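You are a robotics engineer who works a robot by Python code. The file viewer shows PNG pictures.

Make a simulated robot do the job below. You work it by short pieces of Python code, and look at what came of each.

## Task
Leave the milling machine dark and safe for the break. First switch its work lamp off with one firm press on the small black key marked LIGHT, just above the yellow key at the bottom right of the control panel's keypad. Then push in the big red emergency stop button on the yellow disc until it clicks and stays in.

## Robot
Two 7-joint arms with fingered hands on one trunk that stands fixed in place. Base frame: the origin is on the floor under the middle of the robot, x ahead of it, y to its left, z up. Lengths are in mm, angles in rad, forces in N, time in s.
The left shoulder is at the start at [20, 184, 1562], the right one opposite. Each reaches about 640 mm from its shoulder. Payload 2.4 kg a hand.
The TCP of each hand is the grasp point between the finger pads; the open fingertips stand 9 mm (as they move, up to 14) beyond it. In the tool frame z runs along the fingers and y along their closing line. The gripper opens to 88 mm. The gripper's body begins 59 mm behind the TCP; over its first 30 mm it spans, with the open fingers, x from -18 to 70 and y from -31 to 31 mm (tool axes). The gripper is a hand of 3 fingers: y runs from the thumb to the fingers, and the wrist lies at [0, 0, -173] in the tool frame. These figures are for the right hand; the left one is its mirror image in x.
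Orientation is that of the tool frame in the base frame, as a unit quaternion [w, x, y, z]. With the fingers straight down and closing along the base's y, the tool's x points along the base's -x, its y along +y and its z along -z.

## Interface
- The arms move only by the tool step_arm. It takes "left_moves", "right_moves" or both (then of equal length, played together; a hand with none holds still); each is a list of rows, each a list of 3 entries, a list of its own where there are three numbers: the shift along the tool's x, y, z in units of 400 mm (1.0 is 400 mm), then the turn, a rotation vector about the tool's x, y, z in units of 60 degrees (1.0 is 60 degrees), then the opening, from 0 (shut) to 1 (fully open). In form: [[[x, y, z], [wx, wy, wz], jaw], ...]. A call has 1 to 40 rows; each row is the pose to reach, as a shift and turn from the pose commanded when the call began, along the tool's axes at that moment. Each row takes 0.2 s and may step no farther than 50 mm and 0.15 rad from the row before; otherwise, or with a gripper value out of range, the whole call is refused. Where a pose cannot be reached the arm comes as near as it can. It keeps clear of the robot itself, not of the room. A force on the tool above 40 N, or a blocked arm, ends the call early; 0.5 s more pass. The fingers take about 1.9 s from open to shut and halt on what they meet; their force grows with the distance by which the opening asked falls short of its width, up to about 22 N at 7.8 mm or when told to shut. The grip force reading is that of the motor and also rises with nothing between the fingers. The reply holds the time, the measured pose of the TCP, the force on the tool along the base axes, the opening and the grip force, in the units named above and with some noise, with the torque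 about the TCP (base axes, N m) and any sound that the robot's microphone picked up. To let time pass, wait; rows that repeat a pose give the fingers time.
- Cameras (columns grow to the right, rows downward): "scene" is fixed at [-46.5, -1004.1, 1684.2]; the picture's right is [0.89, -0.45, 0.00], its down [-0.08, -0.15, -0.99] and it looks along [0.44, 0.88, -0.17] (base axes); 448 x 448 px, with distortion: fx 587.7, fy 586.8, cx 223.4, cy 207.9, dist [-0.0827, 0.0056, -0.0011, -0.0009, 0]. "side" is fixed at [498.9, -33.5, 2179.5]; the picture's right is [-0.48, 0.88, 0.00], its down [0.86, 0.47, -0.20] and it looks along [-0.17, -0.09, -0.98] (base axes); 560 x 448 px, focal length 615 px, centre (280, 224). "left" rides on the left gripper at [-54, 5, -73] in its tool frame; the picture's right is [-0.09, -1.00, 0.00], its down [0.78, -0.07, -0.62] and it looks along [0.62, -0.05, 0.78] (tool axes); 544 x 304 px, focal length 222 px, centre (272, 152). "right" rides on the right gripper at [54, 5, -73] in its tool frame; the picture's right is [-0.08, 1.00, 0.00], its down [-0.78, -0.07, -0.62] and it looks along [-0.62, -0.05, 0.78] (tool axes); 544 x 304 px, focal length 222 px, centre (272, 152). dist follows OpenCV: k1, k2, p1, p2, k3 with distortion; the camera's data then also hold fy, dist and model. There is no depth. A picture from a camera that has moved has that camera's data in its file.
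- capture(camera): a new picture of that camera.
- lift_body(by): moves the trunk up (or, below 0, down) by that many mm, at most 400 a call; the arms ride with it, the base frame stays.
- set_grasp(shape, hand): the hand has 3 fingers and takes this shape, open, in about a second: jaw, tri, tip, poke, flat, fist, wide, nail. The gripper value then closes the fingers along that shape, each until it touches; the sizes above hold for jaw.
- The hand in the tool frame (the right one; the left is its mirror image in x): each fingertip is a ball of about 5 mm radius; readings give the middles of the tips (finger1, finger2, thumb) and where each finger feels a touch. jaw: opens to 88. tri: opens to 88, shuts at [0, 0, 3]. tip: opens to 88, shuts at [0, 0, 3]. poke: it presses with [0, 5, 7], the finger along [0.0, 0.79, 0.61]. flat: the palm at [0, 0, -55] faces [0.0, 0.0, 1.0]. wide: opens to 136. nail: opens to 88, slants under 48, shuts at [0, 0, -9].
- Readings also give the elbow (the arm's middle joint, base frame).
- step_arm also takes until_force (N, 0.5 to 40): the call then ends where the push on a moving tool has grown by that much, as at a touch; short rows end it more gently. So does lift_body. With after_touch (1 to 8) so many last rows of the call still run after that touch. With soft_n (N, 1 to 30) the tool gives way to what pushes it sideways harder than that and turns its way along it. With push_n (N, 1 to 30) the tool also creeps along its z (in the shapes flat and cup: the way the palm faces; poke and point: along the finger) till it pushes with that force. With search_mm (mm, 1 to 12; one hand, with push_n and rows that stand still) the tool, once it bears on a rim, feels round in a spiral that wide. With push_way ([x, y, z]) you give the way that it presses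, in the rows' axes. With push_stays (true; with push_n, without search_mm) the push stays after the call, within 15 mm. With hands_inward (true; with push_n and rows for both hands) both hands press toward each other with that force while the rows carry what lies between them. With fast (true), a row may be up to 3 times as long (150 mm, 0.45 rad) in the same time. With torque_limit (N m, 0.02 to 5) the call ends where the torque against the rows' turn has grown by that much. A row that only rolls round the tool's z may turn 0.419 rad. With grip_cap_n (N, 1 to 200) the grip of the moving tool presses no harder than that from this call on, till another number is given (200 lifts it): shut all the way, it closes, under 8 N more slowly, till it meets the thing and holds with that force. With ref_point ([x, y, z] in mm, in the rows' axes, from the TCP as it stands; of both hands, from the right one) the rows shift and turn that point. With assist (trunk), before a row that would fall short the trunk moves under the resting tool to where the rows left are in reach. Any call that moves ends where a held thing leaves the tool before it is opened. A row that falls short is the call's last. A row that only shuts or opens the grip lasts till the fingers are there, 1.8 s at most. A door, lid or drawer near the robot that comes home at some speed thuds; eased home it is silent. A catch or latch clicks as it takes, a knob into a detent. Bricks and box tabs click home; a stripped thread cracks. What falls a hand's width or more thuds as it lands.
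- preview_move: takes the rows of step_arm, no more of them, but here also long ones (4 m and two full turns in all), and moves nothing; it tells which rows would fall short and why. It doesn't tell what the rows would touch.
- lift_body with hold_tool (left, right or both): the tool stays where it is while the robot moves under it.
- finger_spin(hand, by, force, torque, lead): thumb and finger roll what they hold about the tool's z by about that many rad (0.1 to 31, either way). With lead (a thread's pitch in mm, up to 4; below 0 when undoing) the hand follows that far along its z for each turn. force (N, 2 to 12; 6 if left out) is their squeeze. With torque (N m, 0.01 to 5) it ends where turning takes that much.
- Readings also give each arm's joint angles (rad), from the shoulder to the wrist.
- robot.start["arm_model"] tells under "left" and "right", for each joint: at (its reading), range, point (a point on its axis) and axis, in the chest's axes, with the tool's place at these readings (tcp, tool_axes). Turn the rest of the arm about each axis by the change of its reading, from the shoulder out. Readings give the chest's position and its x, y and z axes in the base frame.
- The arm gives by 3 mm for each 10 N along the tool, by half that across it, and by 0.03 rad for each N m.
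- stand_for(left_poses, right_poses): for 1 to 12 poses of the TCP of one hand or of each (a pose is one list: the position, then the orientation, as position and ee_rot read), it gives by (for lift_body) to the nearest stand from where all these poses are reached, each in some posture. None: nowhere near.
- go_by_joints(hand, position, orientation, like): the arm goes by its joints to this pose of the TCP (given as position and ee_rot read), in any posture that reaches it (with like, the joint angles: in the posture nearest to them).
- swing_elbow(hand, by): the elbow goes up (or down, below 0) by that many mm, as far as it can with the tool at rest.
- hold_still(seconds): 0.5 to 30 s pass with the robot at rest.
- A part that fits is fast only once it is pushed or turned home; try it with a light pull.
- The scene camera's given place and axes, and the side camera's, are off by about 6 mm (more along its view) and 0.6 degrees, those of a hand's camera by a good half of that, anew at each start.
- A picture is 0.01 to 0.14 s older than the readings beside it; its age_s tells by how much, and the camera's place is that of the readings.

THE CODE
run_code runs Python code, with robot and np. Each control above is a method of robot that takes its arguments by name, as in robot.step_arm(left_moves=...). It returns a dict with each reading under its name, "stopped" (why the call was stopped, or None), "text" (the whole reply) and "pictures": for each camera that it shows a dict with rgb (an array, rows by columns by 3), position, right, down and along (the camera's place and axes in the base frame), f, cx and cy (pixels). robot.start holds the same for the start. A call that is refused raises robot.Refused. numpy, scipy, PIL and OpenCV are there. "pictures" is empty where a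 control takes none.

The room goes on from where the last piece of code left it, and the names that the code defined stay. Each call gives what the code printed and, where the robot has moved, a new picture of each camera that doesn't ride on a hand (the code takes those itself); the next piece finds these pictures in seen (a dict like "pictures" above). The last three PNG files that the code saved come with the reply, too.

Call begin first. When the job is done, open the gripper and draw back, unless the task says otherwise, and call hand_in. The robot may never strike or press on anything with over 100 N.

Request:
begin()

```text
The code runs in /workdir/runs/start0.
time: 0.0
left_position: [319.7, 63.8, 1559.5]
left_ee_rot: [-0.001, 0.001, 1.0, 0.001]
left_wrist_force: [-0.1, 0.5, -0.3]
left_wrist_torque: [-0.01, 0.01, 0.04]
left_finger_gap: 88.1
left_gripper_force: 0.0
left_shape: jaw
left_fingertips: [[-7.3, 48.5, 2.8], [8.1, 48.8, 3.3], [-0.3, -50.0, 2.6]]
left_joint angles: [2.735, 0.051, 0.571, 1.557, -0.267, -1.272, 2.171]
left_elbow: [134.8, 183.3, 1773.0]
right_position: [271.8, -254.2, 1538.1]
right_ee_rot: [0.0, 0.0, 1.0, 0.0]
right_wrist_force: [-0.3, 0.0, -0.4]
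right_wrist_torque: [0.0, 0.01, 0.0]
right_finger_gap: 87.8
right_gripper_force: 0.0
right_shape: jaw
right_fingertips: [[7.6, 49.0, 4.2], [-7.8, 48.9, 4.3], [-0.6, -50.5, 3.7]]
right_joint angles: [2.702, 1.054, 0.822, 1.955, -1.018, -1.669, -0.843]
right_elbow: [93.6, -384.3, 1673.1]
trunk travel left (down, up): [-775.0, 55.0]
chest position: [-0.3, 0.2, 1560.9]
chest axes: [[1.0, -0.0002, -0.0002], [0.0002, 1.0, 0.0001], [0.0002, -0.0001, 1.0]]
at 0 s; pictures: scene, side
```

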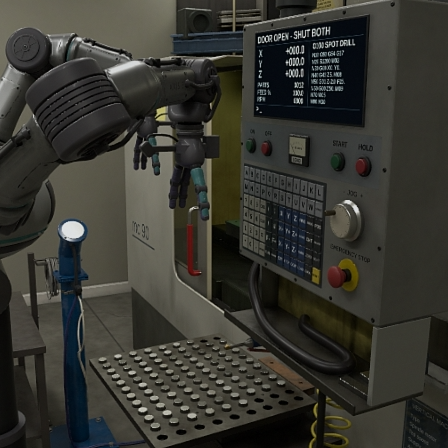

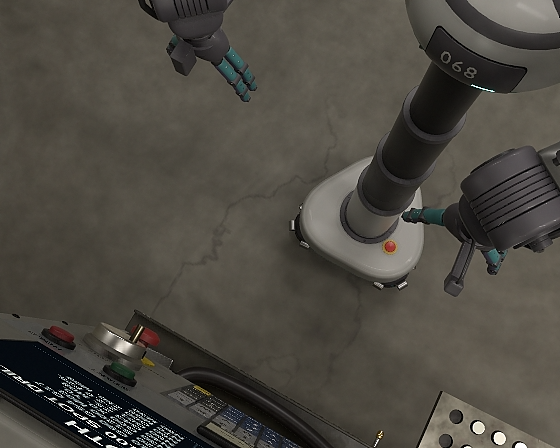

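```python
from PIL import Image
import cv2, json
print(robot.start.keys())
print(robot.start['arm_model'])
P=robot.start['pictures']
for k,v in P.items():
    print(k,{a:b for a,b in v.items() if a!='rgb'})
def save(rgb,name,s=1,box=None):
    im=Image.fromarray(np.asarray(rgb).astype(np.uint8))
    if box: im=im.crop(box)
    im=im.resize((int(im.width*s),int(im.height*s)),Image.LANCZOS); im.save(name)
save(P['scene']['rgb'],'scene_z.png',4,(220,100,420,340))
r=robot.capture(camera='right'); print(r.keys()); 
for k,v in r['pictures'].items(): print(k,{a:b for a,b in v.items() if a!='rgb'})
save(r['pictures']['right']['rgb'],'r.png',2)
l=robot.capture(camera='left')
save(l['pictures']['left']['rgb'],'l.png',2)
```

```text
dict_keys(['stopped', 'text', 'time', 'left_position', 'left_ee_rot', 'left_wrist_force', 'left_wrist_torque', 'left_finger_gap', 'left_gripper_force', 'left_shape', 'left_fingertips', 'left_joint angles', 'left_elbow', 'right_position', 'right_ee_rot', 'right_wrist_force', 'right_wrist_torque', 'right_finger_gap', 'right_gripper_force', 'right_shape', 'right_fingertips', 'right_joint angles', 'right_elbow', 'trunk travel left (down, up)', 'chest position', 'chest axes', 'pictures', 'arm_model'])
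{'left': {'at': [2.7358, 0.05079, 0.57142, 1.55701, -0.26773, -1.27182, 2.17119], 'range': [[-1.15192, 2.96706], [-0.40143, 2.56563], [-2.56563, 2.56563], [0.03491, 2.51327], [-2.86234, 2.86234], [-2.00713, 2.00713], [-3.00197, 3.00197]], 'point': [[19.7, 123.3, 0.2], [19.7, 184.5, 0.2], [48.0, 188.1, 66.1], [134.5, 182.5, 211.7], [200.3, 145.9, 215.1], [318.7, 64.9, 170.9], [318.8, 64.9, 115.9]], 'axis': [[0.0, -1.0, 0.0001], [-0.9188, 0.0, 0.3946], [-0.3941, -0.0508, -0.9177], [0.4801, 0.8401, -0.2527], [-0.7891, 0.5394, 0.294], [-0.5644, -0.8255, -0.0003], [-0.0006, 0.0001, 1.0]], 'slides': [False, False, False, False, False, False, False], 'tcp': [318.9, 64.9, -2.2], 'tool_axes': [[-1.0, -0.0007, -0.0006], [-0.0007, 1.0, -0.0001], [0.0006, -0.0001, -1.0]]}, 'right': {'at': [2.70107, 1.0547, 0.82188, 1.95529, -1.01823, -1.66819, -0.84282], 'range': [[-1.15192, 2.96706], [-0.40143, 2.56563], [-2.56563, 2.56563], [0.03491, 2.51327], [-2.86234, 2.86234], [-2.00713, 2.00713], [-3.00197, 3.00197]], 'point': [[19.7, -123.0, 0.2], [19.7, -184.2, 0.3], [34.8, -246.6, 32.3], [93.2, -382.7, 114.6], [159.6, -353.6, 135.1], [271.3, -254.3, 149.8], [271.3, -254.2, 94.8]], 'axis': [[0.0, -1.0, 0.0001], [0.9047, 0.0, -0.4261], [0.2103, -0.8697, 0.4465], [-0.4102, 0.3361, 0.8478], [0.7438, 0.6612, 0.0977], [0.6645, -0.7473, -0.0013], [-0.0005, 0.0014, -1.0]], 'slides': [False, False, False, False, False, False, False], 'tcp': [271.2, -254.1, -23.3], 'tool_axes': [[-1.0, 0.0011, 0.0005], [0.0011, 1.0, 0.0014], [-0.0005, 0.0014, -1.0]]}}
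scene {'position': array([  -46.5, -1004.1,  1684.2]), 'right': array([ 0.8932, -0.4496,  0.    ]), 'down': array([-0.077 , -0.153 , -0.9852]), 'along': array([ 0.443 ,  0.88  , -0.1713]), 'f': 587.7, 'cx': 223.4, 'cy': 207.9, 'fy': 586.8, 'dist': array([-0.0827,  0.0056, -0.0011, -0.0009,  0.    ]), 'model': 'radial', 'age_s': 0.098}
right {'position': array([ 219.3, -249.9, 1608.6]), 'right': array([0.0867, 0.9962, 0.0024]), 'down': array([ 0.7807, -0.0693,  0.621 ]), 'along': array([ 0.6188, -0.0519, -0.7838]), 'f': 222.1, 'cx': 272.0, 'cy': 152.0, 'age_s': 0.033}
left {'position': array([ 373.7,   68.1, 1631.2]), 'right': array([ 0.0863, -0.9963, -0.0027]), 'down': array([-0.7815, -0.0694,  0.6201]), 'along': array([-0.6179, -0.0514, -0.7845]), 'f': 222.1, 'cx': 272.0, 'cy': 152.0, 'age_s': 0.031}
side {'position': array([ 498.9,  -33.5, 2179.5]), 'right': array([-0.4826,  0.8758,  0.    ]), 'down': array([ 0.859 ,  0.4733, -0.1954]), 'along': array([-0.1711, -0.0943, -0.9807]), 'f': 615.4, 'cx': 280.0, 'cy': 224.0, 'age_s': 0.054}
dict_keys(['stopped', 'text', 'taken', 'pictures'])
right {'position': array([ 219.3, -249.9, 1608.6]), 'right': array([0.0867, 0.9962, 0.0024]), 'down': array([ 0.7807, -0.0693,  0.621 ]), 'along': array([ 0.6188, -0.0519, -0.7838]), 'f': 222.1, 'cx': 272.0, 'cy': 152.0, 'age_s': 0.033}
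at 0 s; pictures: scene_z.png, r.png, l.png
```

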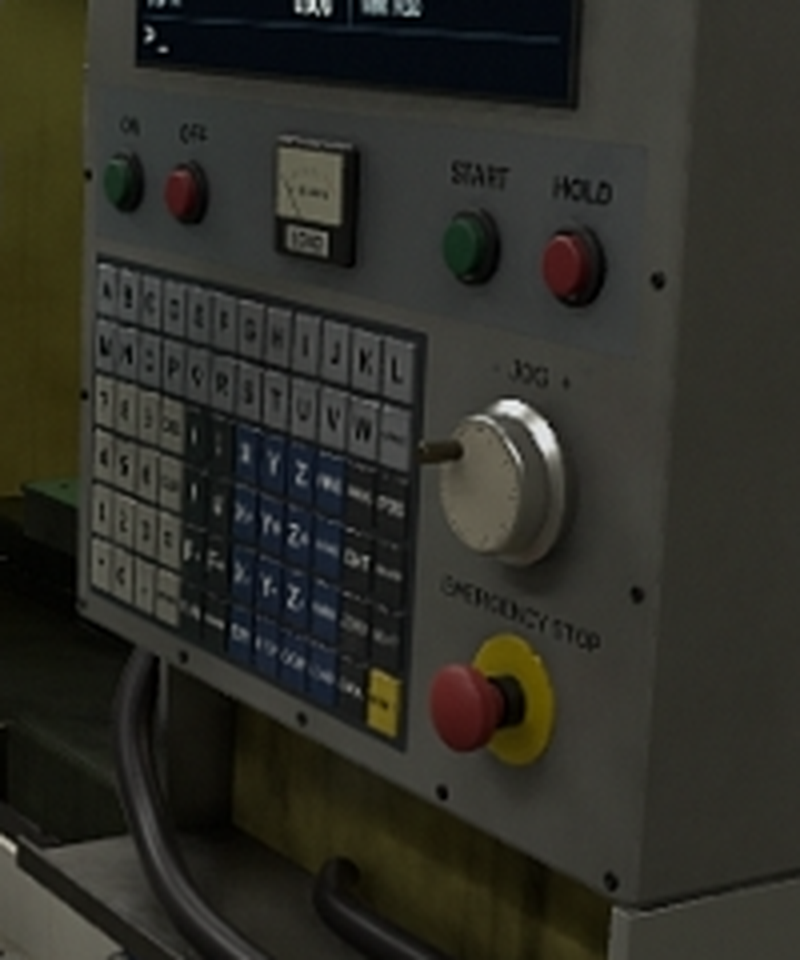

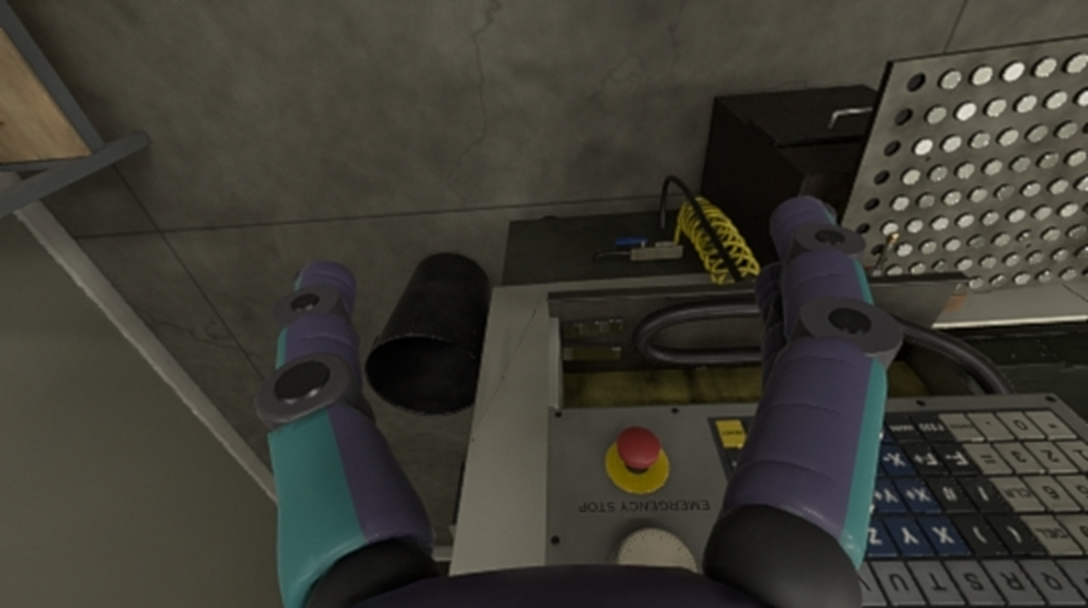

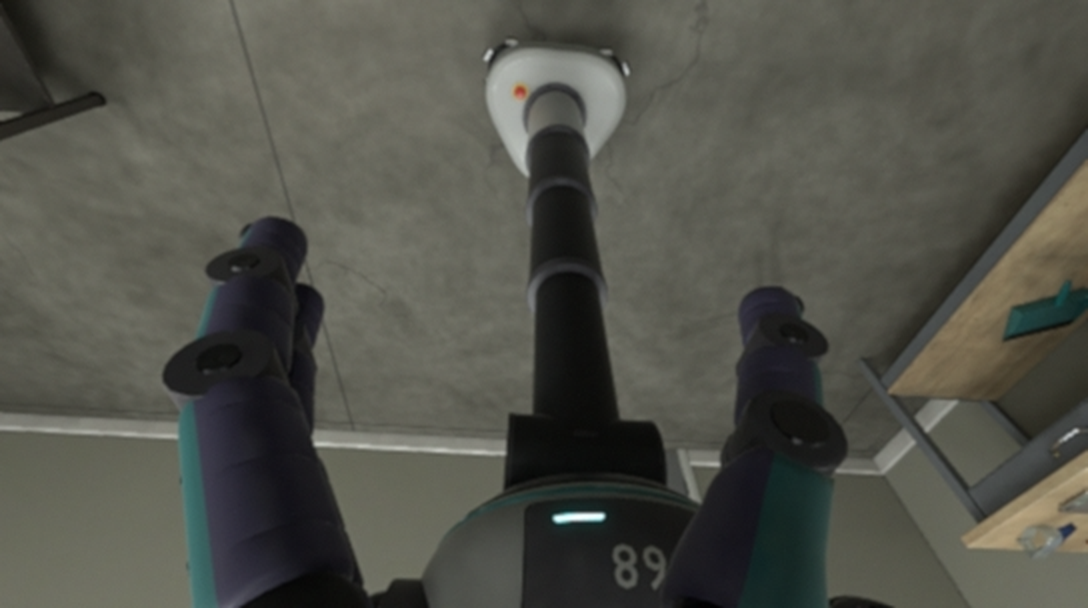

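```python
from scipy.spatial.transform import Rotation as Rot
def ray(c,u,v):
    if 'dist' in c:
        K=np.array([[c['f'],0,c['cx']],[0,c['fy'],c['cy']],[0,0,1]])
        x,y=cv2.undistortPoints(np.array([[[u,v]]],float),K,np.array(c['dist'],float))[0,0]
    else:
        x,y=(u-c['cx'])/c['f'],(v-c['cy'])/c['f']
    d=np.array(c['right'])*x+np.array(c['down'])*y+np.array(c['along'])
    return np.array(c['position'],float),d/np.linalg.norm(d)
def tri(obs):
    A=np.zeros((3,3));b=np.zeros(3);rs=[]
    for c,u,v in obs:
        o,d=ray(c,u,v);M=np.eye(3)-np.outer(d,d);A+=M;b+=M@o;rs.append((o,M))
    p=np.linalg.solve(A,b)
    return p,[round(float(np.linalg.norm(M@(p-o))),1) for o,M in rs]
def proj(c,p):
    d=np.array(p)-c['position'];x=d@c['right']/(d@c['along']);y=d@c['down']/(d@c['along'])
    if 'dist' in c:
        k1,k2,p1,p2,k3=c['dist'];r2=x*x+y*y;s=1+k1*r2+k2*r2*r2
        x,y=x*s+2*p1*x*y+p2*(r2+2*x*x),y*s+p1*(r2+2*y*y)+2*p2*x*y
        return np.array([c['cx']+c['f']*x,c['cy']+c['fy']*y])
    return np.array([c['cx']+c['f']*x,c['cy']+c['f']*y])
np.set_printoptions(precision=3,suppress=True)
S=P['scene'];R0=r['pictures']['right'];D=P['side']
def sz(u,v): return (S,220+u/4-0.5,100+v/4-0.5)
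def rz(u,v): return (R0,u/2-0.5,v/2-0.5)
print('estop',tri([sz(462,707),rz(638,445)]))
print('disc',tri([sz(514,700),rz(638,466)]))
print('yellow',tri([sz(384,704),rz(731,434)]))
print('screw BR',tri([sz(611,881),rz(559,414)]))
print('screw B2',tri([sz(442,792),rz(675,410)]))
print('screw R',tri([sz(637,594),rz(555,540)]))
print('key .',tri([sz(102,572),rz(1047,423)]))
print('key Z',tri([sz(301,476),rz(880,538)]))
save(D['rgb'],'side_z.png',3,(0,280,400,448))
save(R0['rgb'],'r_z.png',4,(260,180,544,304))
```

```text
estop (array([ 576.59 , -197.102, 1380.199]), [7.9, 7.9])
disc (array([ 608.403, -195.482, 1379.832]), [6.3, 6.3])
yellow (array([ 603.502, -102.123, 1354.196]), [6.8, 6.8])
screw BR (array([ 604.814, -268.573, 1318.193]), [7.1, 7.1])
screw B2 (array([ 603.868, -148.821, 1322.717]), [7.6, 7.6])
screw R (array([ 607.172, -275.005, 1445.398]), [7.0, 7.0])
key . (array([ 601.055,  179.538, 1361.95 ]), [6.8, 6.8])
key Z (array([ 613.606,  -12.9  , 1450.794]), [6.2, 6.2])
at 0 s; pictures: side_z.png, r_z.png
```

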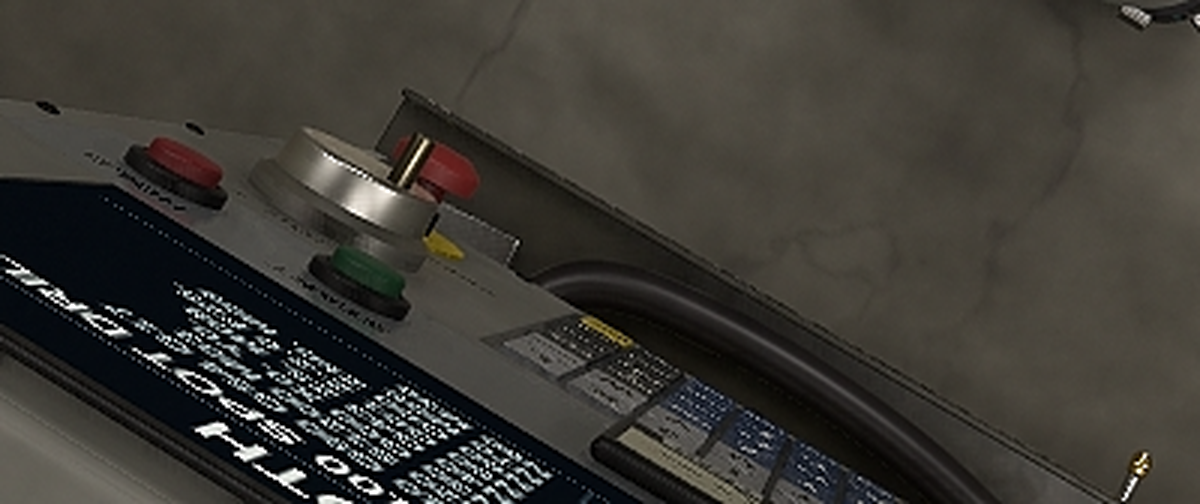

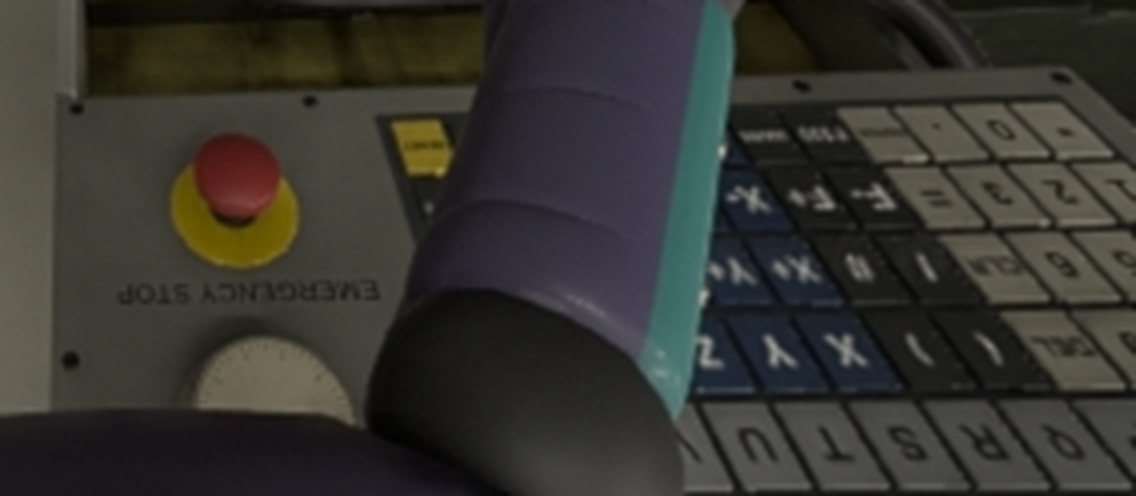

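```python
o=robot.set_grasp(shape='poke',hand='right'); print(o['text'])
r=robot.capture(camera='right'); R1=r['pictures']['right']; save(R1['rgb'],'r.png',2)
s=robot.capture(camera='scene')['pictures']['scene']; save(s['rgb'],'s.png',5,(120,90,260,250))
d=robot.capture(camera='side')['pictures']['side']; save(d['rgb'],'d.png',5,(120,0,300,130))
```

```text
time: 1.6
left_position: [319.7, 63.9, 1559.5]
left_ee_rot: [-0.001, 0.001, 1.0, 0.001]
left_wrist_force: [-0.7, 0.3, -0.1]
left_wrist_torque: [-0.01, -0.03, -0.03]
left_finger_gap: 88.1
left_gripper_force: 0.1
left_shape: jaw
left_fingertips: [[-7.3, 48.5, 2.8], [8.1, 48.8, 3.3], [-0.3, -50.0, 2.6]]
left_joint angles: [2.735, 0.051, 0.571, 1.557, -0.267, -1.272, 2.171]
left_elbow: [134.8, 183.3, 1773.0]
right_position: [271.8, -254.2, 1538.1]
right_ee_rot: [0.0, 0.0, 1.0, 0.0]
right_wrist_force: [-0.7, 0.5, 0.7]
right_wrist_torque: [0.01, 0.02, 0.03]
right_finger_gap: 0.0
right_gripper_force: 0.0
right_shape: poke
right_fingertips: [[7.7, 8.8, -12.9], [-7.9, 8.6, -12.3], [-0.3, 18.0, -7.3]]
right_joint angles: [2.702, 1.054, 0.822, 1.955, -1.018, -1.669, -0.843]
right_elbow: [95.0, -385.9, 1677.3]
trunk travel left (down, up): [-775.0, 55.0]
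chest position: [-0.3, 0.2, 1560.9]
chest axes: [[1.0, 0.0, -0.0002], [0.0, 1.0, 0.0001], [0.0002, -0.0001, 1.0]]
at 2 s; pictures: scene, side, r.png, s.png, d.png
```

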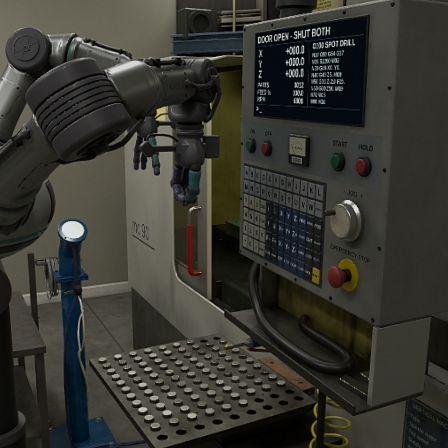

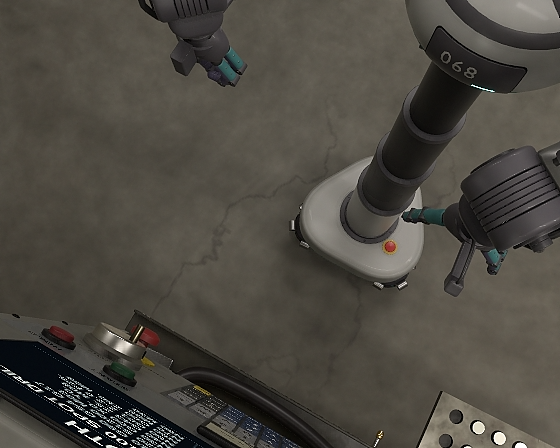

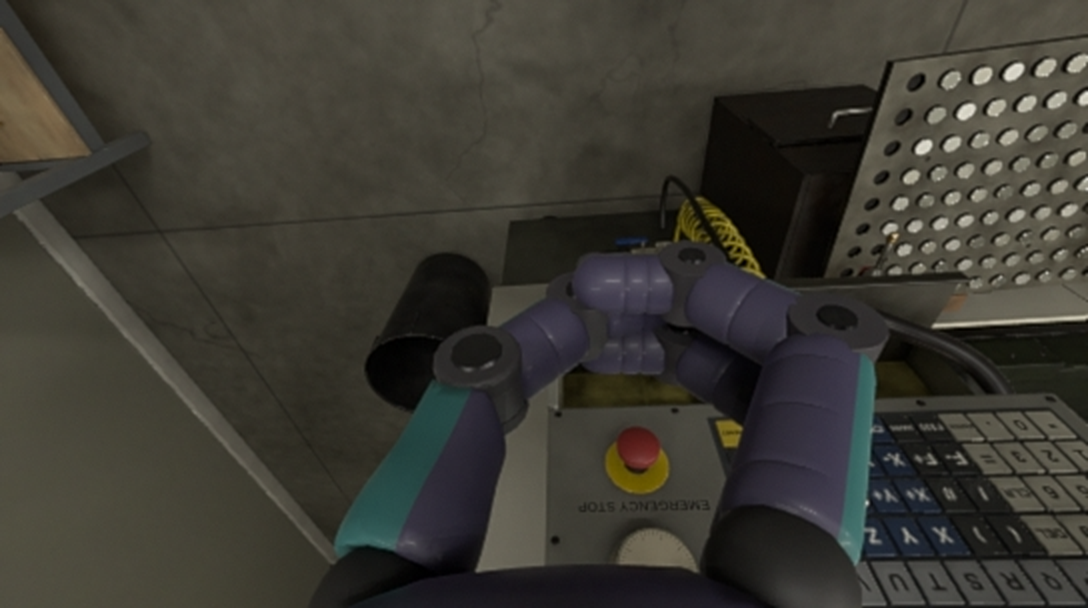

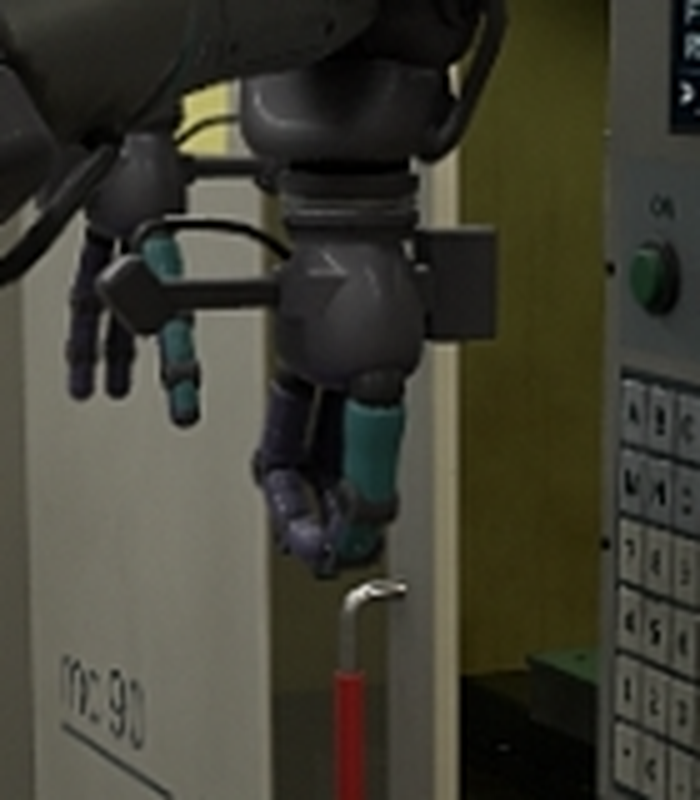

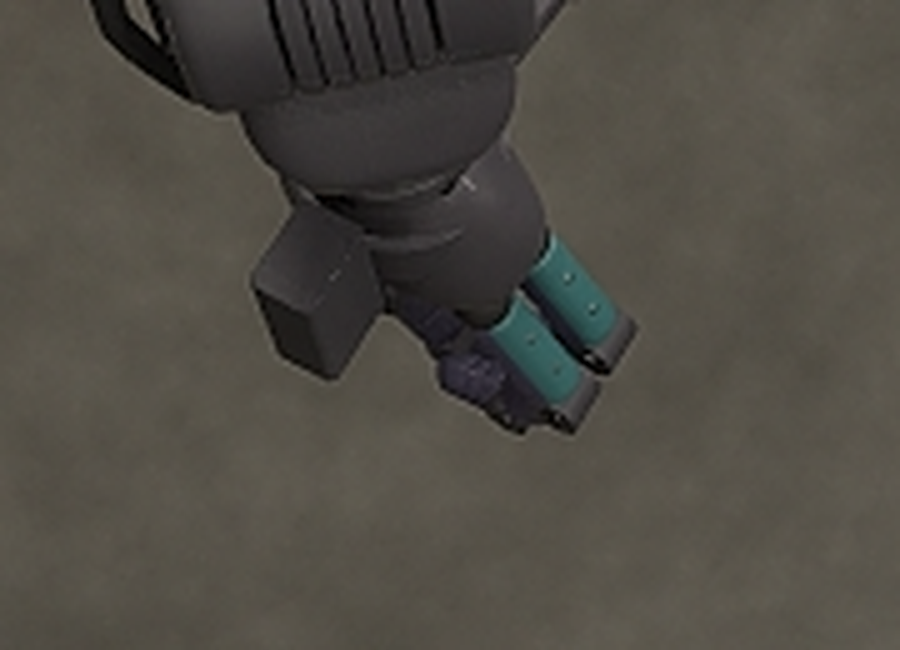

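```python
def show(o,h='right'):
    for k,v in o.items():
        if k in('text','pictures'): continue
        if k.startswith('left') and h=='right': continue
        if k.startswith('right') and h=='left': continue
        if k.startswith('chest axes'): continue
        print(' ',k,':',v)
o=robot.hold_still(seconds=1.5); show(o)
r=robot.capture(camera='right'); R1=r['pictures']['right']; save(R1['rgb'],'r.png',2)
```

```text
stopped : None
  time : 3.1
  right_position : [271.8, -254.2, 1538.1]
  right_ee_rot : [0.0, 0.0, 1.0, 0.0]
  right_wrist_force : [-0.3, -0.3, 0.5]
  right_mean force : [-0.06, -0.15, -0.01]
  right_wrist_torque : [0.0, 0.02, 0.03]
  right_finger_gap : 0.0
  right_gripper_force : 0.1
  right_shape : poke
  right_fingertips : [[7.3, 8.0, -20.7], [-8.2, 7.0, -21.8], [0.0, -0.2, 3.0]]
  right_joint angles : [2.702, 1.054, 0.822, 1.955, -1.018, -1.669, -0.843]
  right_elbow : [95.0, -385.9, 1677.3]
  trunk travel left (down, up) : [-775.0, 55.0]
  chest position : [-0.3, 0.2, 1560.9]
at 3 s; pictures: scene, side, r.png
```

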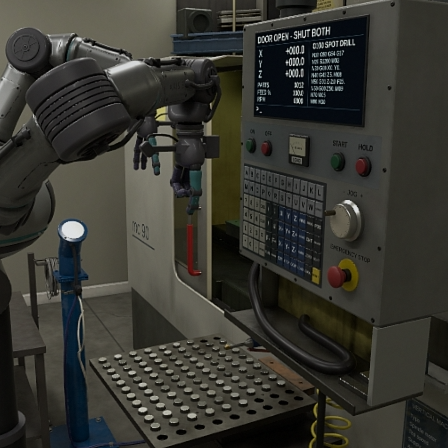

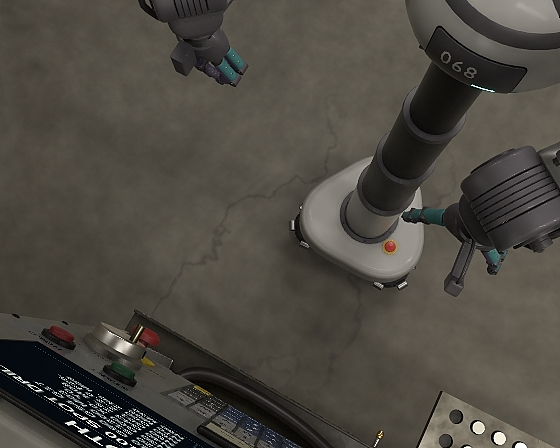

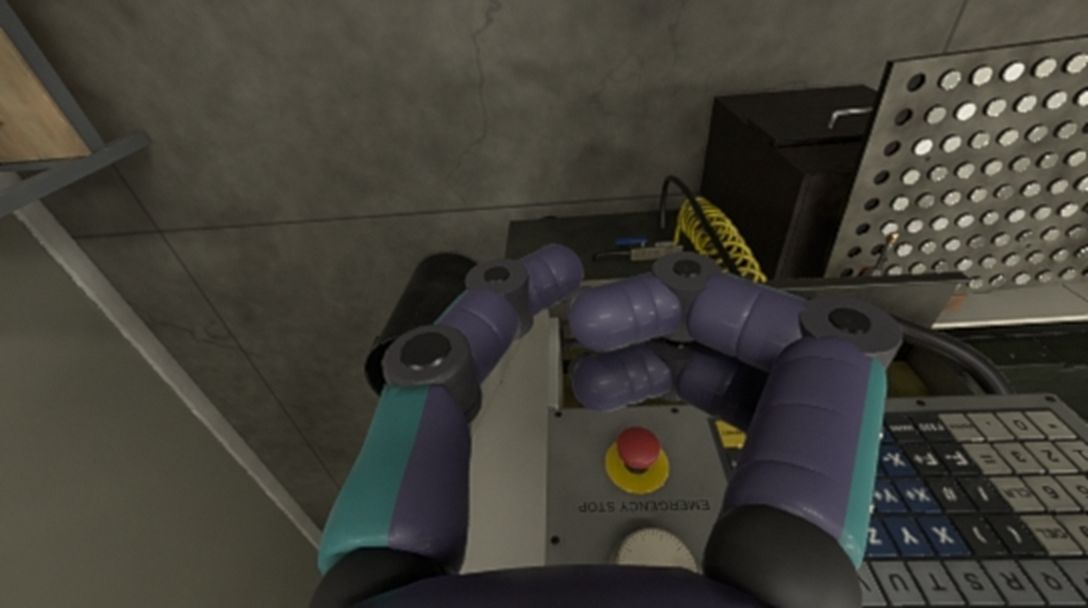

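```python
def Rq(q): return Rot.from_quat([q[1],q[2],q[3],q[0]])
def qR(R): q=R.as_quat(); return [float(q[3]),float(q[0]),float(q[1]),float(q[2])]
last=o
ct=dict(position=np.array([54,5,-73.]),right=np.array([-0.0867,0.9962,-0.002]),down=np.array([-0.7807,-0.0693,-0.621]),along=np.array([-0.6188,-0.0519,0.7838]),f=222.1,cx=272,cy=152)
for n,(u,v,x) in dict(thumb_tip=(557,270,0),thumb_dj=(497,275,7),thumb_mj=(425,350,8),f1_dj=(686,270,15),f1_mj=(850,322,16),f1tip=(600,318,7.5)).items():
    o_,d_=ray(ct,u/2,v/2); t=(x-o_[0])/d_[0]; print(n,o_+t*d_)
print('tray corner',tri([(S,223.5,311),rz(962,274)]))
print('tray corner2',tri([(S,354,403),rz(550,293)]), tri([(D,135,310),rz(550,293)]))
def rows_to(cur_p,cur_R,p,R,jaw=1.0,step=30,astep=0.12,n=None):
    dp=cur_R.inv().apply(np.array(p,float)-np.array(cur_p,float)); w=(cur_R.inv()*R).as_rotvec()
    if n is None: n=max(1,int(np.ceil(max(np.linalg.norm(dp)/step,np.linalg.norm(w)/astep))))
    return [[list(map(float,dp*k/n/400)),list(map(float,w*k/n/(np.pi/3))),jaw] for k in range(1,n+1)]
RA=Rot.from_matrix(np.array([[0,0,-1],[0,1,0],[1,0,0]]).T)
RB=Rot.from_matrix(np.array([[0,0,1],[0,-1,0],[1,0,0]]).T)
for nm,R in (('A',RA),('B',RB)):
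    print(nm,qR(R))
    print(robot.stand_for(right_poses=[[500,-102,1386]+qR(R),[605,-102,1386]+qR(R),[590,-197,1380]+qR(R)])['text'])
    print(robot.preview_move(right_moves=rows_to(last['right_position'],Rq(last['right_ee_rot']),[480,-150,1400],R))['text'])
```

```text
thumb_tip [0.    3.323 6.933]
thumb_dj [ 7.    -7.854 -3.63 ]
thumb_mj [  8.    -17.167 -24.035]
f1_dj [ 15.     23.07  -17.787]
f1_mj [ 16.     38.794 -32.48 ]
f1tip [  7.5    10.082 -18.709]
tray corner (array([ 548.835,  192.552, 1198.406]), [7.2, 7.2])
tray corner2 (array([ 561.16 , -274.698, 1173.007]), [13.3, 13.3]) (array([ 562.783, -272.622, 1149.583]), [0.5, 0.5])
A [0.7071067811865475, 0.0, 0.7071067811865475, 0.0]
by: -200.0
right hand would fall short: row 11, 12, 13, 14 (row 11: joint 5 at its end (1 is at the shoulder); short by 19.0 mm and 0.105 rad; another posture of the arm reaches the last pose; with assist the robot looks for a place from which the rows are in reach)
right fingertips at the last pose, as now bent (base frame): [[459.0, -143.0, 1392.0], [459.0, -143.0, 1408.0], [483.0, -150.0, 1400.0]]
B [0.0, 0.7071067811865475, 0.0, 0.7071067811865475]
by: -200.0
every row is in reach
right fingertips at the last pose, as now bent (base frame): [[459.0, -157.0, 1408.0], [459.0, -157.0, 1392.0], [483.0, -150.0, 1400.0]]
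at 3 s; pictures: scene, side
```

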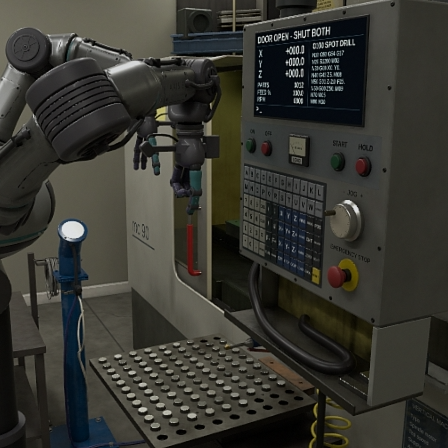

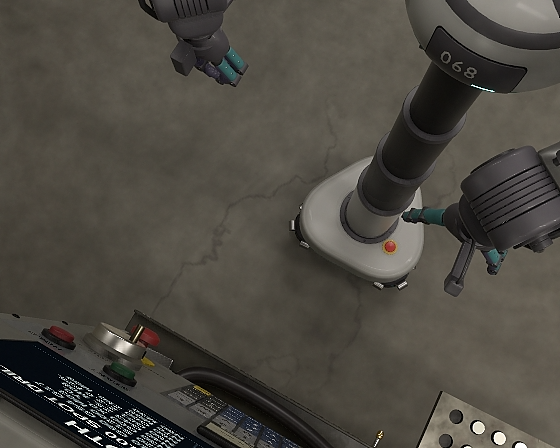

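```python
print('plate',tri([(S,92,361),(D,441,391)]))
o=robot.lift_body(by=-150); show(o); last=o
rows=rows_to(last['right_position'],Rq(last['right_ee_rot']),[440,-170,1420],RB)
pv=robot.preview_move(right_moves=rows)['text']; print(len(rows),rows[-1],pv)
```

```text
plate (array([ 344.814,  276.129, 1074.542]), [89.1, 89.1])
  stopped : None
  time : 5.5
  right_position : [272.6, -254.5, 1390.2]
  right_ee_rot : [0.0, 0.0, 1.0, 0.0]
  right_wrist_force : [0.1, -1.4, 0.2]
  right_wrist_torque : [-0.04, -0.02, 0.02]
  right_finger_gap : 0.0
  right_gripper_force : 0.0
  right_shape : poke
  right_fingertips : [[7.3, 8.0, -20.7], [-8.2, 7.0, -21.8], [0.0, -0.2, 3.0]]
  right_joint angles : [2.702, 1.052, 0.82, 1.953, -1.018, -1.667, -0.845]
  right_elbow : [92.9, -384.3, 1524.4]
  trunk travel left (down, up) : [-625.0, 205.0]
  chest position : [0.5, 0.3, 1413.4]
27 [[-0.4184999999999999, 0.21125, -0.07449999999999989], [2.121320343559643, -0.0, -2.121320343559643], 1.0] right hand would fall short: row 26, 27 (row 26: joint 5 at its end (1 is at the shoulder); short by 3.0 mm and 0.052 rad; another posture of the arm reaches the last pose; with assist the robot looks for a place from which the rows are in reach)
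right fingertips at the last pose, as now bent (base frame): [[418.0, -177.0, 1426.0], [418.0, -177.0, 1410.0], [442.0, -170.0, 1418.0]]
at 5 s; pictures: scene, side
```

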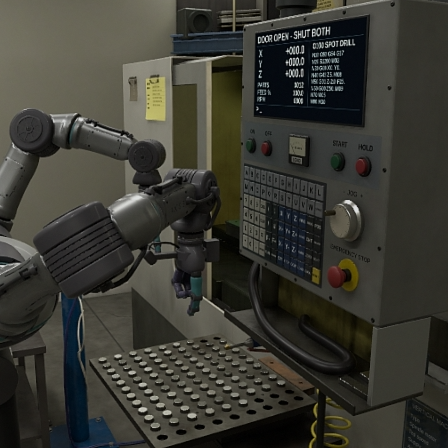

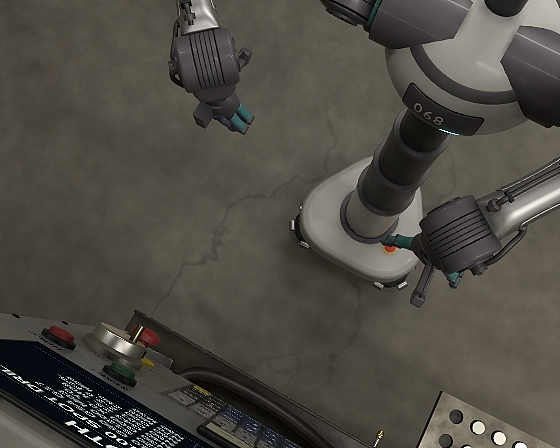

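```python
from scipy.optimize import least_squares
AM=robot.start['arm_model']
def fk(h,q,chest):
    m=AM[h]; pts=[np.array(p,float) for p in m['point']]; ax=[np.array(a,float) for a in m['axis']]
    R=np.eye(3);t=np.zeros(3);out=[]
    for i in range(7):
        out.append(R@pts[i]+t+chest)
        Ri=Rot.from_rotvec(ax[i]/np.linalg.norm(ax[i])*(q[i]-m['at'][i])).as_matrix()
        t=R@(pts[i]-Ri@pts[i])+t; R=R@Ri
    return R@np.array(m['tcp'])+t+chest, R@np.array(m['tool_axes']).T, out
def iks(h,p,R,chest,n=60,seed=0):
    rg=np.array(AM[h]['range']);rng=np.random.default_rng(seed);sol=[]
    for k in range(n):
        q0=rng.uniform(rg[:,0],rg[:,1])
        def f(q):
            a,b,_=fk(h,q,chest); return np.r_[(a-p),200*Rot.from_matrix(b.T@R.as_matrix()).as_rotvec(),2*(q-rg.mean(1))/(rg[:,1]-rg[:,0])]
        s=least_squares(f,q0,bounds=(rg[:,0],rg[:,1]),max_nfev=60)
        if np.linalg.norm(s.fun[:6])<1: sol.append(s.x)
    return sol
ch=np.array(last['chest position']); qc=np.array(last['right_joint angles'])
print(fk('right',qc,ch)[0])
for nm,R in (('A',RA),('B',RB)):
    so=iks('right',np.array([430,-170,1410.]),R,ch,n=14)
    u=[]
    for q in so:
        if all(np.abs(q-x).max()>0.3 for x in u): u.append(q)
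    for q in u:
        path=np.array([fk('right',qc+(q-qc)*t,ch)[0] for t in np.linspace(0,1,20)])
        print(nm,q,'elbow',fk('right',q,ch)[2][3].round(),'path min',path.min(0).round(),'max',path.max(0).round())
```

```text
[ 272.189 -253.839 1390.38 ]
A [ 2.241  0.837  0.77   2.296  0.016  1.278 -2.644] elbow [ 168. -349. 1507.] path min [ 272. -254. 1380.] max [ 432.  -64. 1437.]
A [ 1.229  0.985  1.943  2.296 -0.028  1.274  2.947] elbow [ 167. -370. 1372.] path min [ 272. -254. 1380.] max [ 431.  -27. 1486.]
B [ 1.335  1.004  1.821  2.296 -0.024  1.275 -0.126] elbow [ 167. -372. 1385.] path min [ 272. -254. 1380.] max [ 431.  -33. 1480.]
B [ 1.794  1.001  1.3    2.296 -0.007  1.279  0.147] elbow [ 168. -372. 1440.] path min [ 272. -254. 1380.] max [ 432.  -52. 1462.]
B [2.192 0.869 0.831 2.296 0.012 1.278 0.447] elbow [ 168. -354. 1498.] path min [ 272. -254. 1380.] max [ 432.  -63. 1441.]
at 5 s; pictures: none, as the robot has not moved
```

```python
lp=np.array(last['left_position']);LR=Rq(last['left_ee_rot'])
rows=rows_to(lp,LR,lp+[-10,100,0],LR)
print(robot.preview_move(left_moves=rows)['text'])
o=robot.step_arm(left_moves=rows); print(o['stopped'],o['left_position'])
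o=robot.go_by_joints(hand='right',position=[430,-170,1410],orientation=qR(RB),like=[1.5,1.0,1.6,2.296,0,1.278,0.0]); show(o); last=o
r=robot.capture(camera='right'); R2=r['pictures']['right']; save(R2['rgb'],'r.png',2)
```

```text
every row is in reach
left fingertips at the last pose, as now bent (base frame): [[317.0, 214.0, 1406.0], [301.0, 214.0, 1406.0], [309.0, 115.0, 1406.0]]
None [309.4, 165.1, 1408.6]
  stopped : None
  time : 10.0
  right_position : [430.0, -170.5, 1409.1]
  right_ee_rot : [0.003, 0.707, 0.0, 0.707]
  right_wrist_force : [-0.5, -0.3, 1.2]
  right_wrist_torque : [-0.03, 0.01, 0.01]
  right_finger_gap : 0.0
  right_gripper_force : 0.0
  right_shape : poke
  right_fingertips : [[7.6, 8.3, -21.3], [-8.1, 7.6, -20.5], [0.0, -0.2, 3.0]]
  right_joint angles : [1.618, 1.016, 1.529, 2.297, 0.012, 1.283, 0.016]
  right_elbow : [164.9, -374.2, 1412.7]
  trunk travel left (down, up) : [-625.0, 205.0]
  chest position : [-0.5, 0.5, 1405.8]
at 10 s; pictures: scene, side, r.png
```

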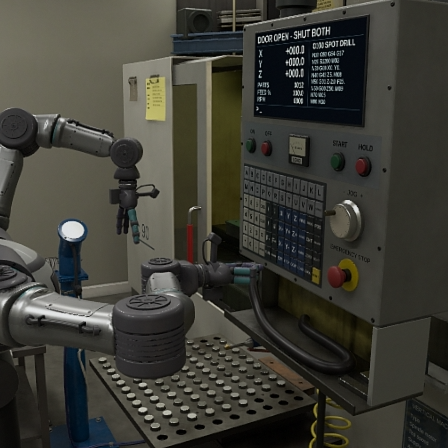

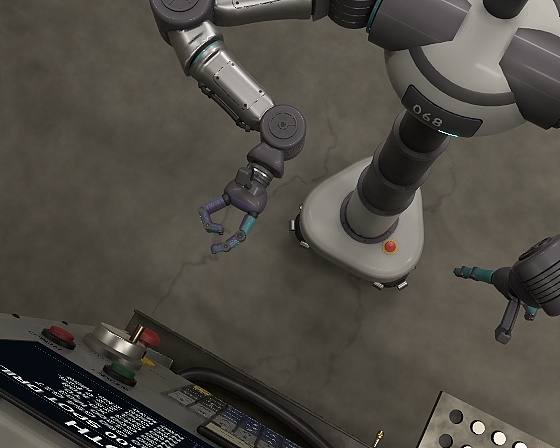

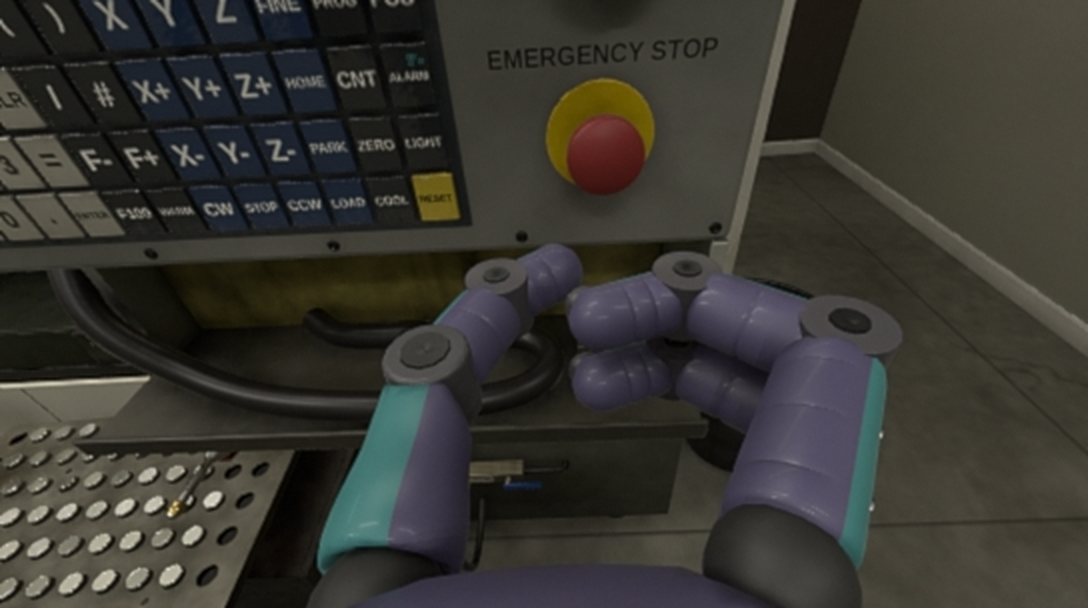

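```python
def go(p,R=RB,**kw):
    global last
    step=kw.pop('step',25)
    rows=rows_to(last['right_position'],Rq(last['right_ee_rot']),p,R,step=step)
    rows+= [rows[-1]]*kw.pop('hold',1)
    o=robot.step_arm(right_moves=rows,**kw); last=o
    print(o['stopped'],o['time'],o['right_position'],o['right_ee_rot'],o['right_wrist_force'],o['right_fingertips'][2])
    return o
def cap(c='right'): return robot.capture(camera=c)['pictures'][c]
S_on=cap('scene')
go([490,-60,1400],hold=3); R3=cap(); save(R3['rgb'],'r3.png',2)
go([520,-115,1390],hold=3); R4=cap(); save(R4['rgb'],'r4.png',2)
save(R2['rgb'],'r2.png',5,(160,0,380,130))
```

```text
None 12.0 [489.2, -58.3, 1400.6] [-0.002, 0.708, -0.001, 0.706] [0.5, -0.9, -0.4] [0.0, -0.2, 3.0]
None 13.3 [519.9, -115.4, 1390.0] [-0.001, 0.708, 0.0, 0.707] [0.7, 0.4, -0.1] [0.0, -0.2, 3.0]
at 13 s; pictures: scene, side, r3.png, r4.png, r2.png
```

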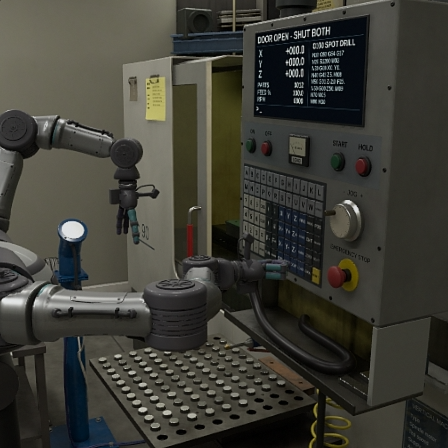

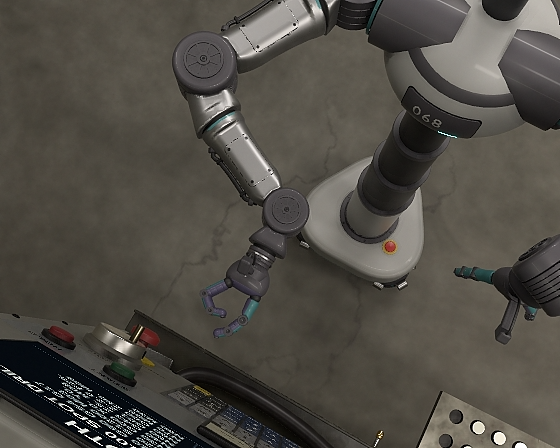

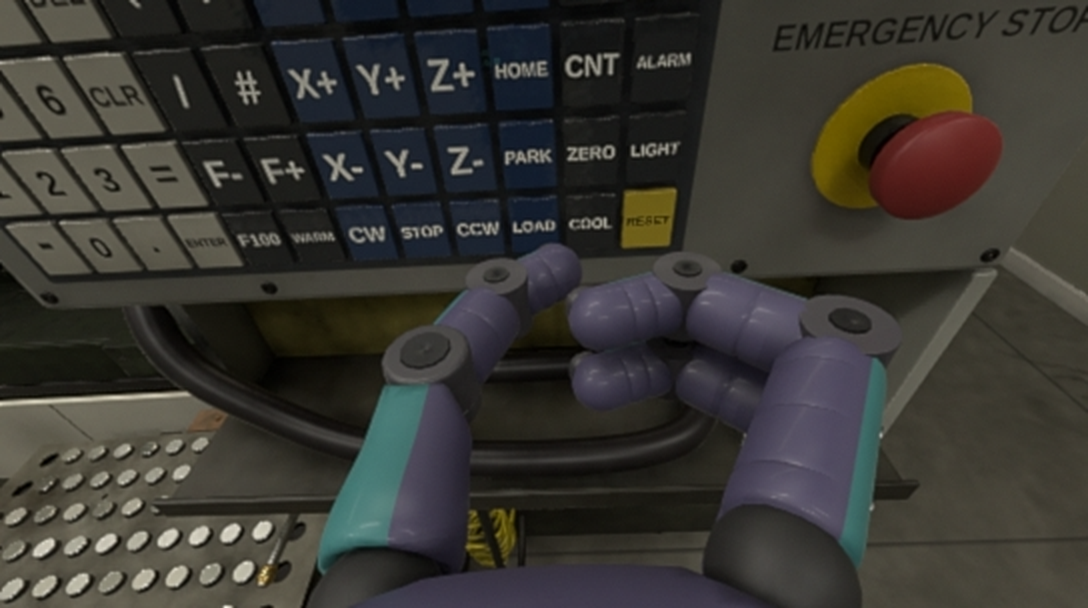

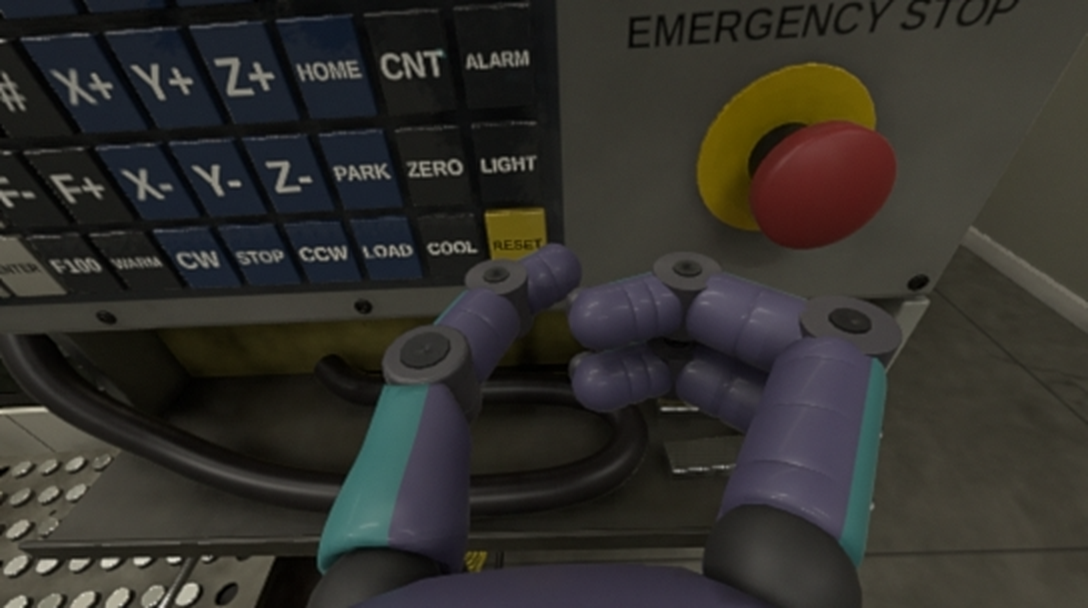

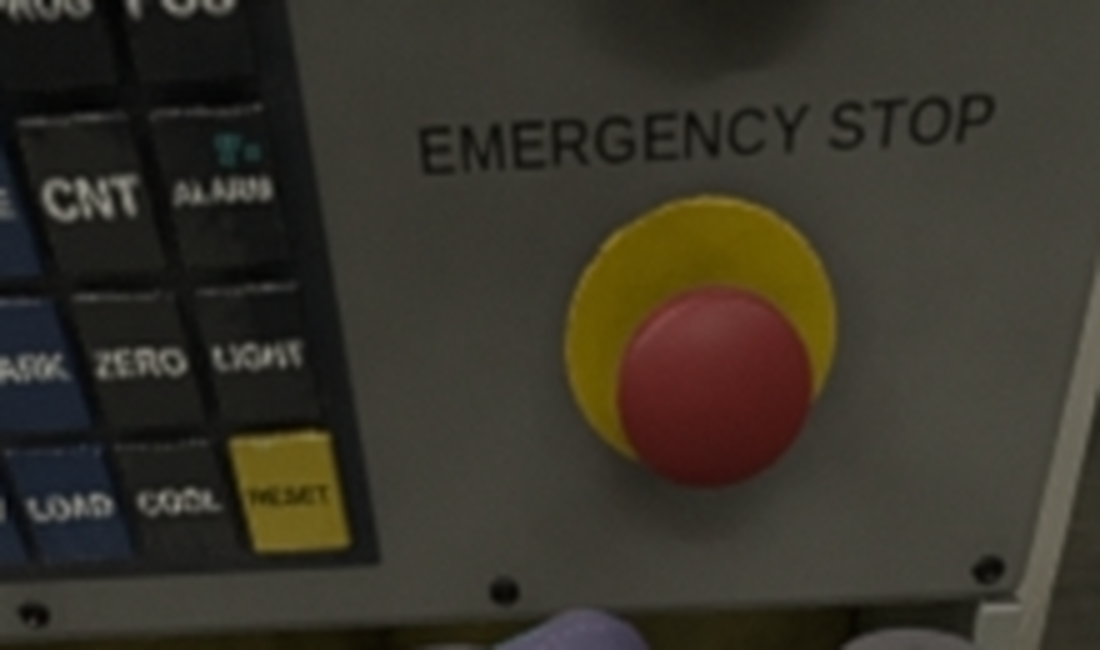

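```python
def z2(c,u,v): return (c,u/2-0.5,v/2-0.5)
def z2c(c,u,v): return (c,u/2,v/2)
pts=dict(
 LIGHT=[(423.5,142.5),(654.5,150),(508.5,164)],
 RESET=[(436,198.5),(648,221),(517,244)],
 ZERO=[(376,145.5),(591,153),(435,168.5)],
 ALARM=[(409,76),(664,61),(497,60)],
 Zp=[(256,86),(452,76),(245,77)],
 Fp=[(143,158),(284,170),(79,188)],
 screwB2=[(522,237),(739,267),None],
 screwBR=[(716,228),(990,256),(918,283)],
 screwB3=[(334,246),(269,289),(107,318)],
 red=[(606,154),(935,165),(823,185)])
pts['screwB3']=[(334,246),None,(363,307)]
pts['screwB4']=[(152,254),(269,289),(107,318)]
for k,v in pts.items():
    print(k,tri([z2c(c,*p) for c,p in zip((R2,R3,R4),v) if p]))
tp=np.array(last['right_position'])+Rq(last['right_ee_rot']).apply(last['right_fingertips'][2])
print('thumb',tp,proj(R4,tp)*2)
for i in (0,1):
    tp=np.array(last['right_position'])+Rq(last['right_ee_rot']).apply(last['right_fingertips'][i]); print(proj(R4,tp)*2)
save(R4['rgb'],'r4.png',8,(210,50,340,170))
```

```text
LIGHT (array([ 602.414, -103.28 , 1386.905]), [1.4, 1.3, 0.2])
RESET (array([ 601.931, -102.368, 1354.381]), [1.3, 1.4, 0.1])
ZERO (array([ 602.563,  -76.957, 1387.601]), [1.2, 1.0, 0.3])
ALARM (array([ 602.304, -104.411, 1419.783]), [1.5, 1.2, 0.3])
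Zp (array([ 602.694,  -25.2  , 1421.726]), [1.6, 1.3, 0.6])
Fp (array([ 601.329,   53.573, 1392.084]), [1.3, 1.0, 0.3])
screwB2 (array([ 604.231, -149.748, 1323.14 ]), [1.2, 1.2])
screwBR (array([ 604.328, -271.331, 1319.14 ]), [1.3, 1.3, 0.0])
screwB3 (array([ 596.68 ,  -33.696, 1332.294]), [0.2, 0.2])
red (array([ 576.096, -199.646, 1382.149]), [1.1, 1.1, 0.3])
screwB4 (array([ 604.162,   91.276, 1330.492]), [1.7, 1.6, 0.6])
thumb [ 522.9   -115.196 1389.996] [537.309 288.593]
[585.859 339.586]
[583.996 401.991]
at 13 s; pictures: r4.png
```

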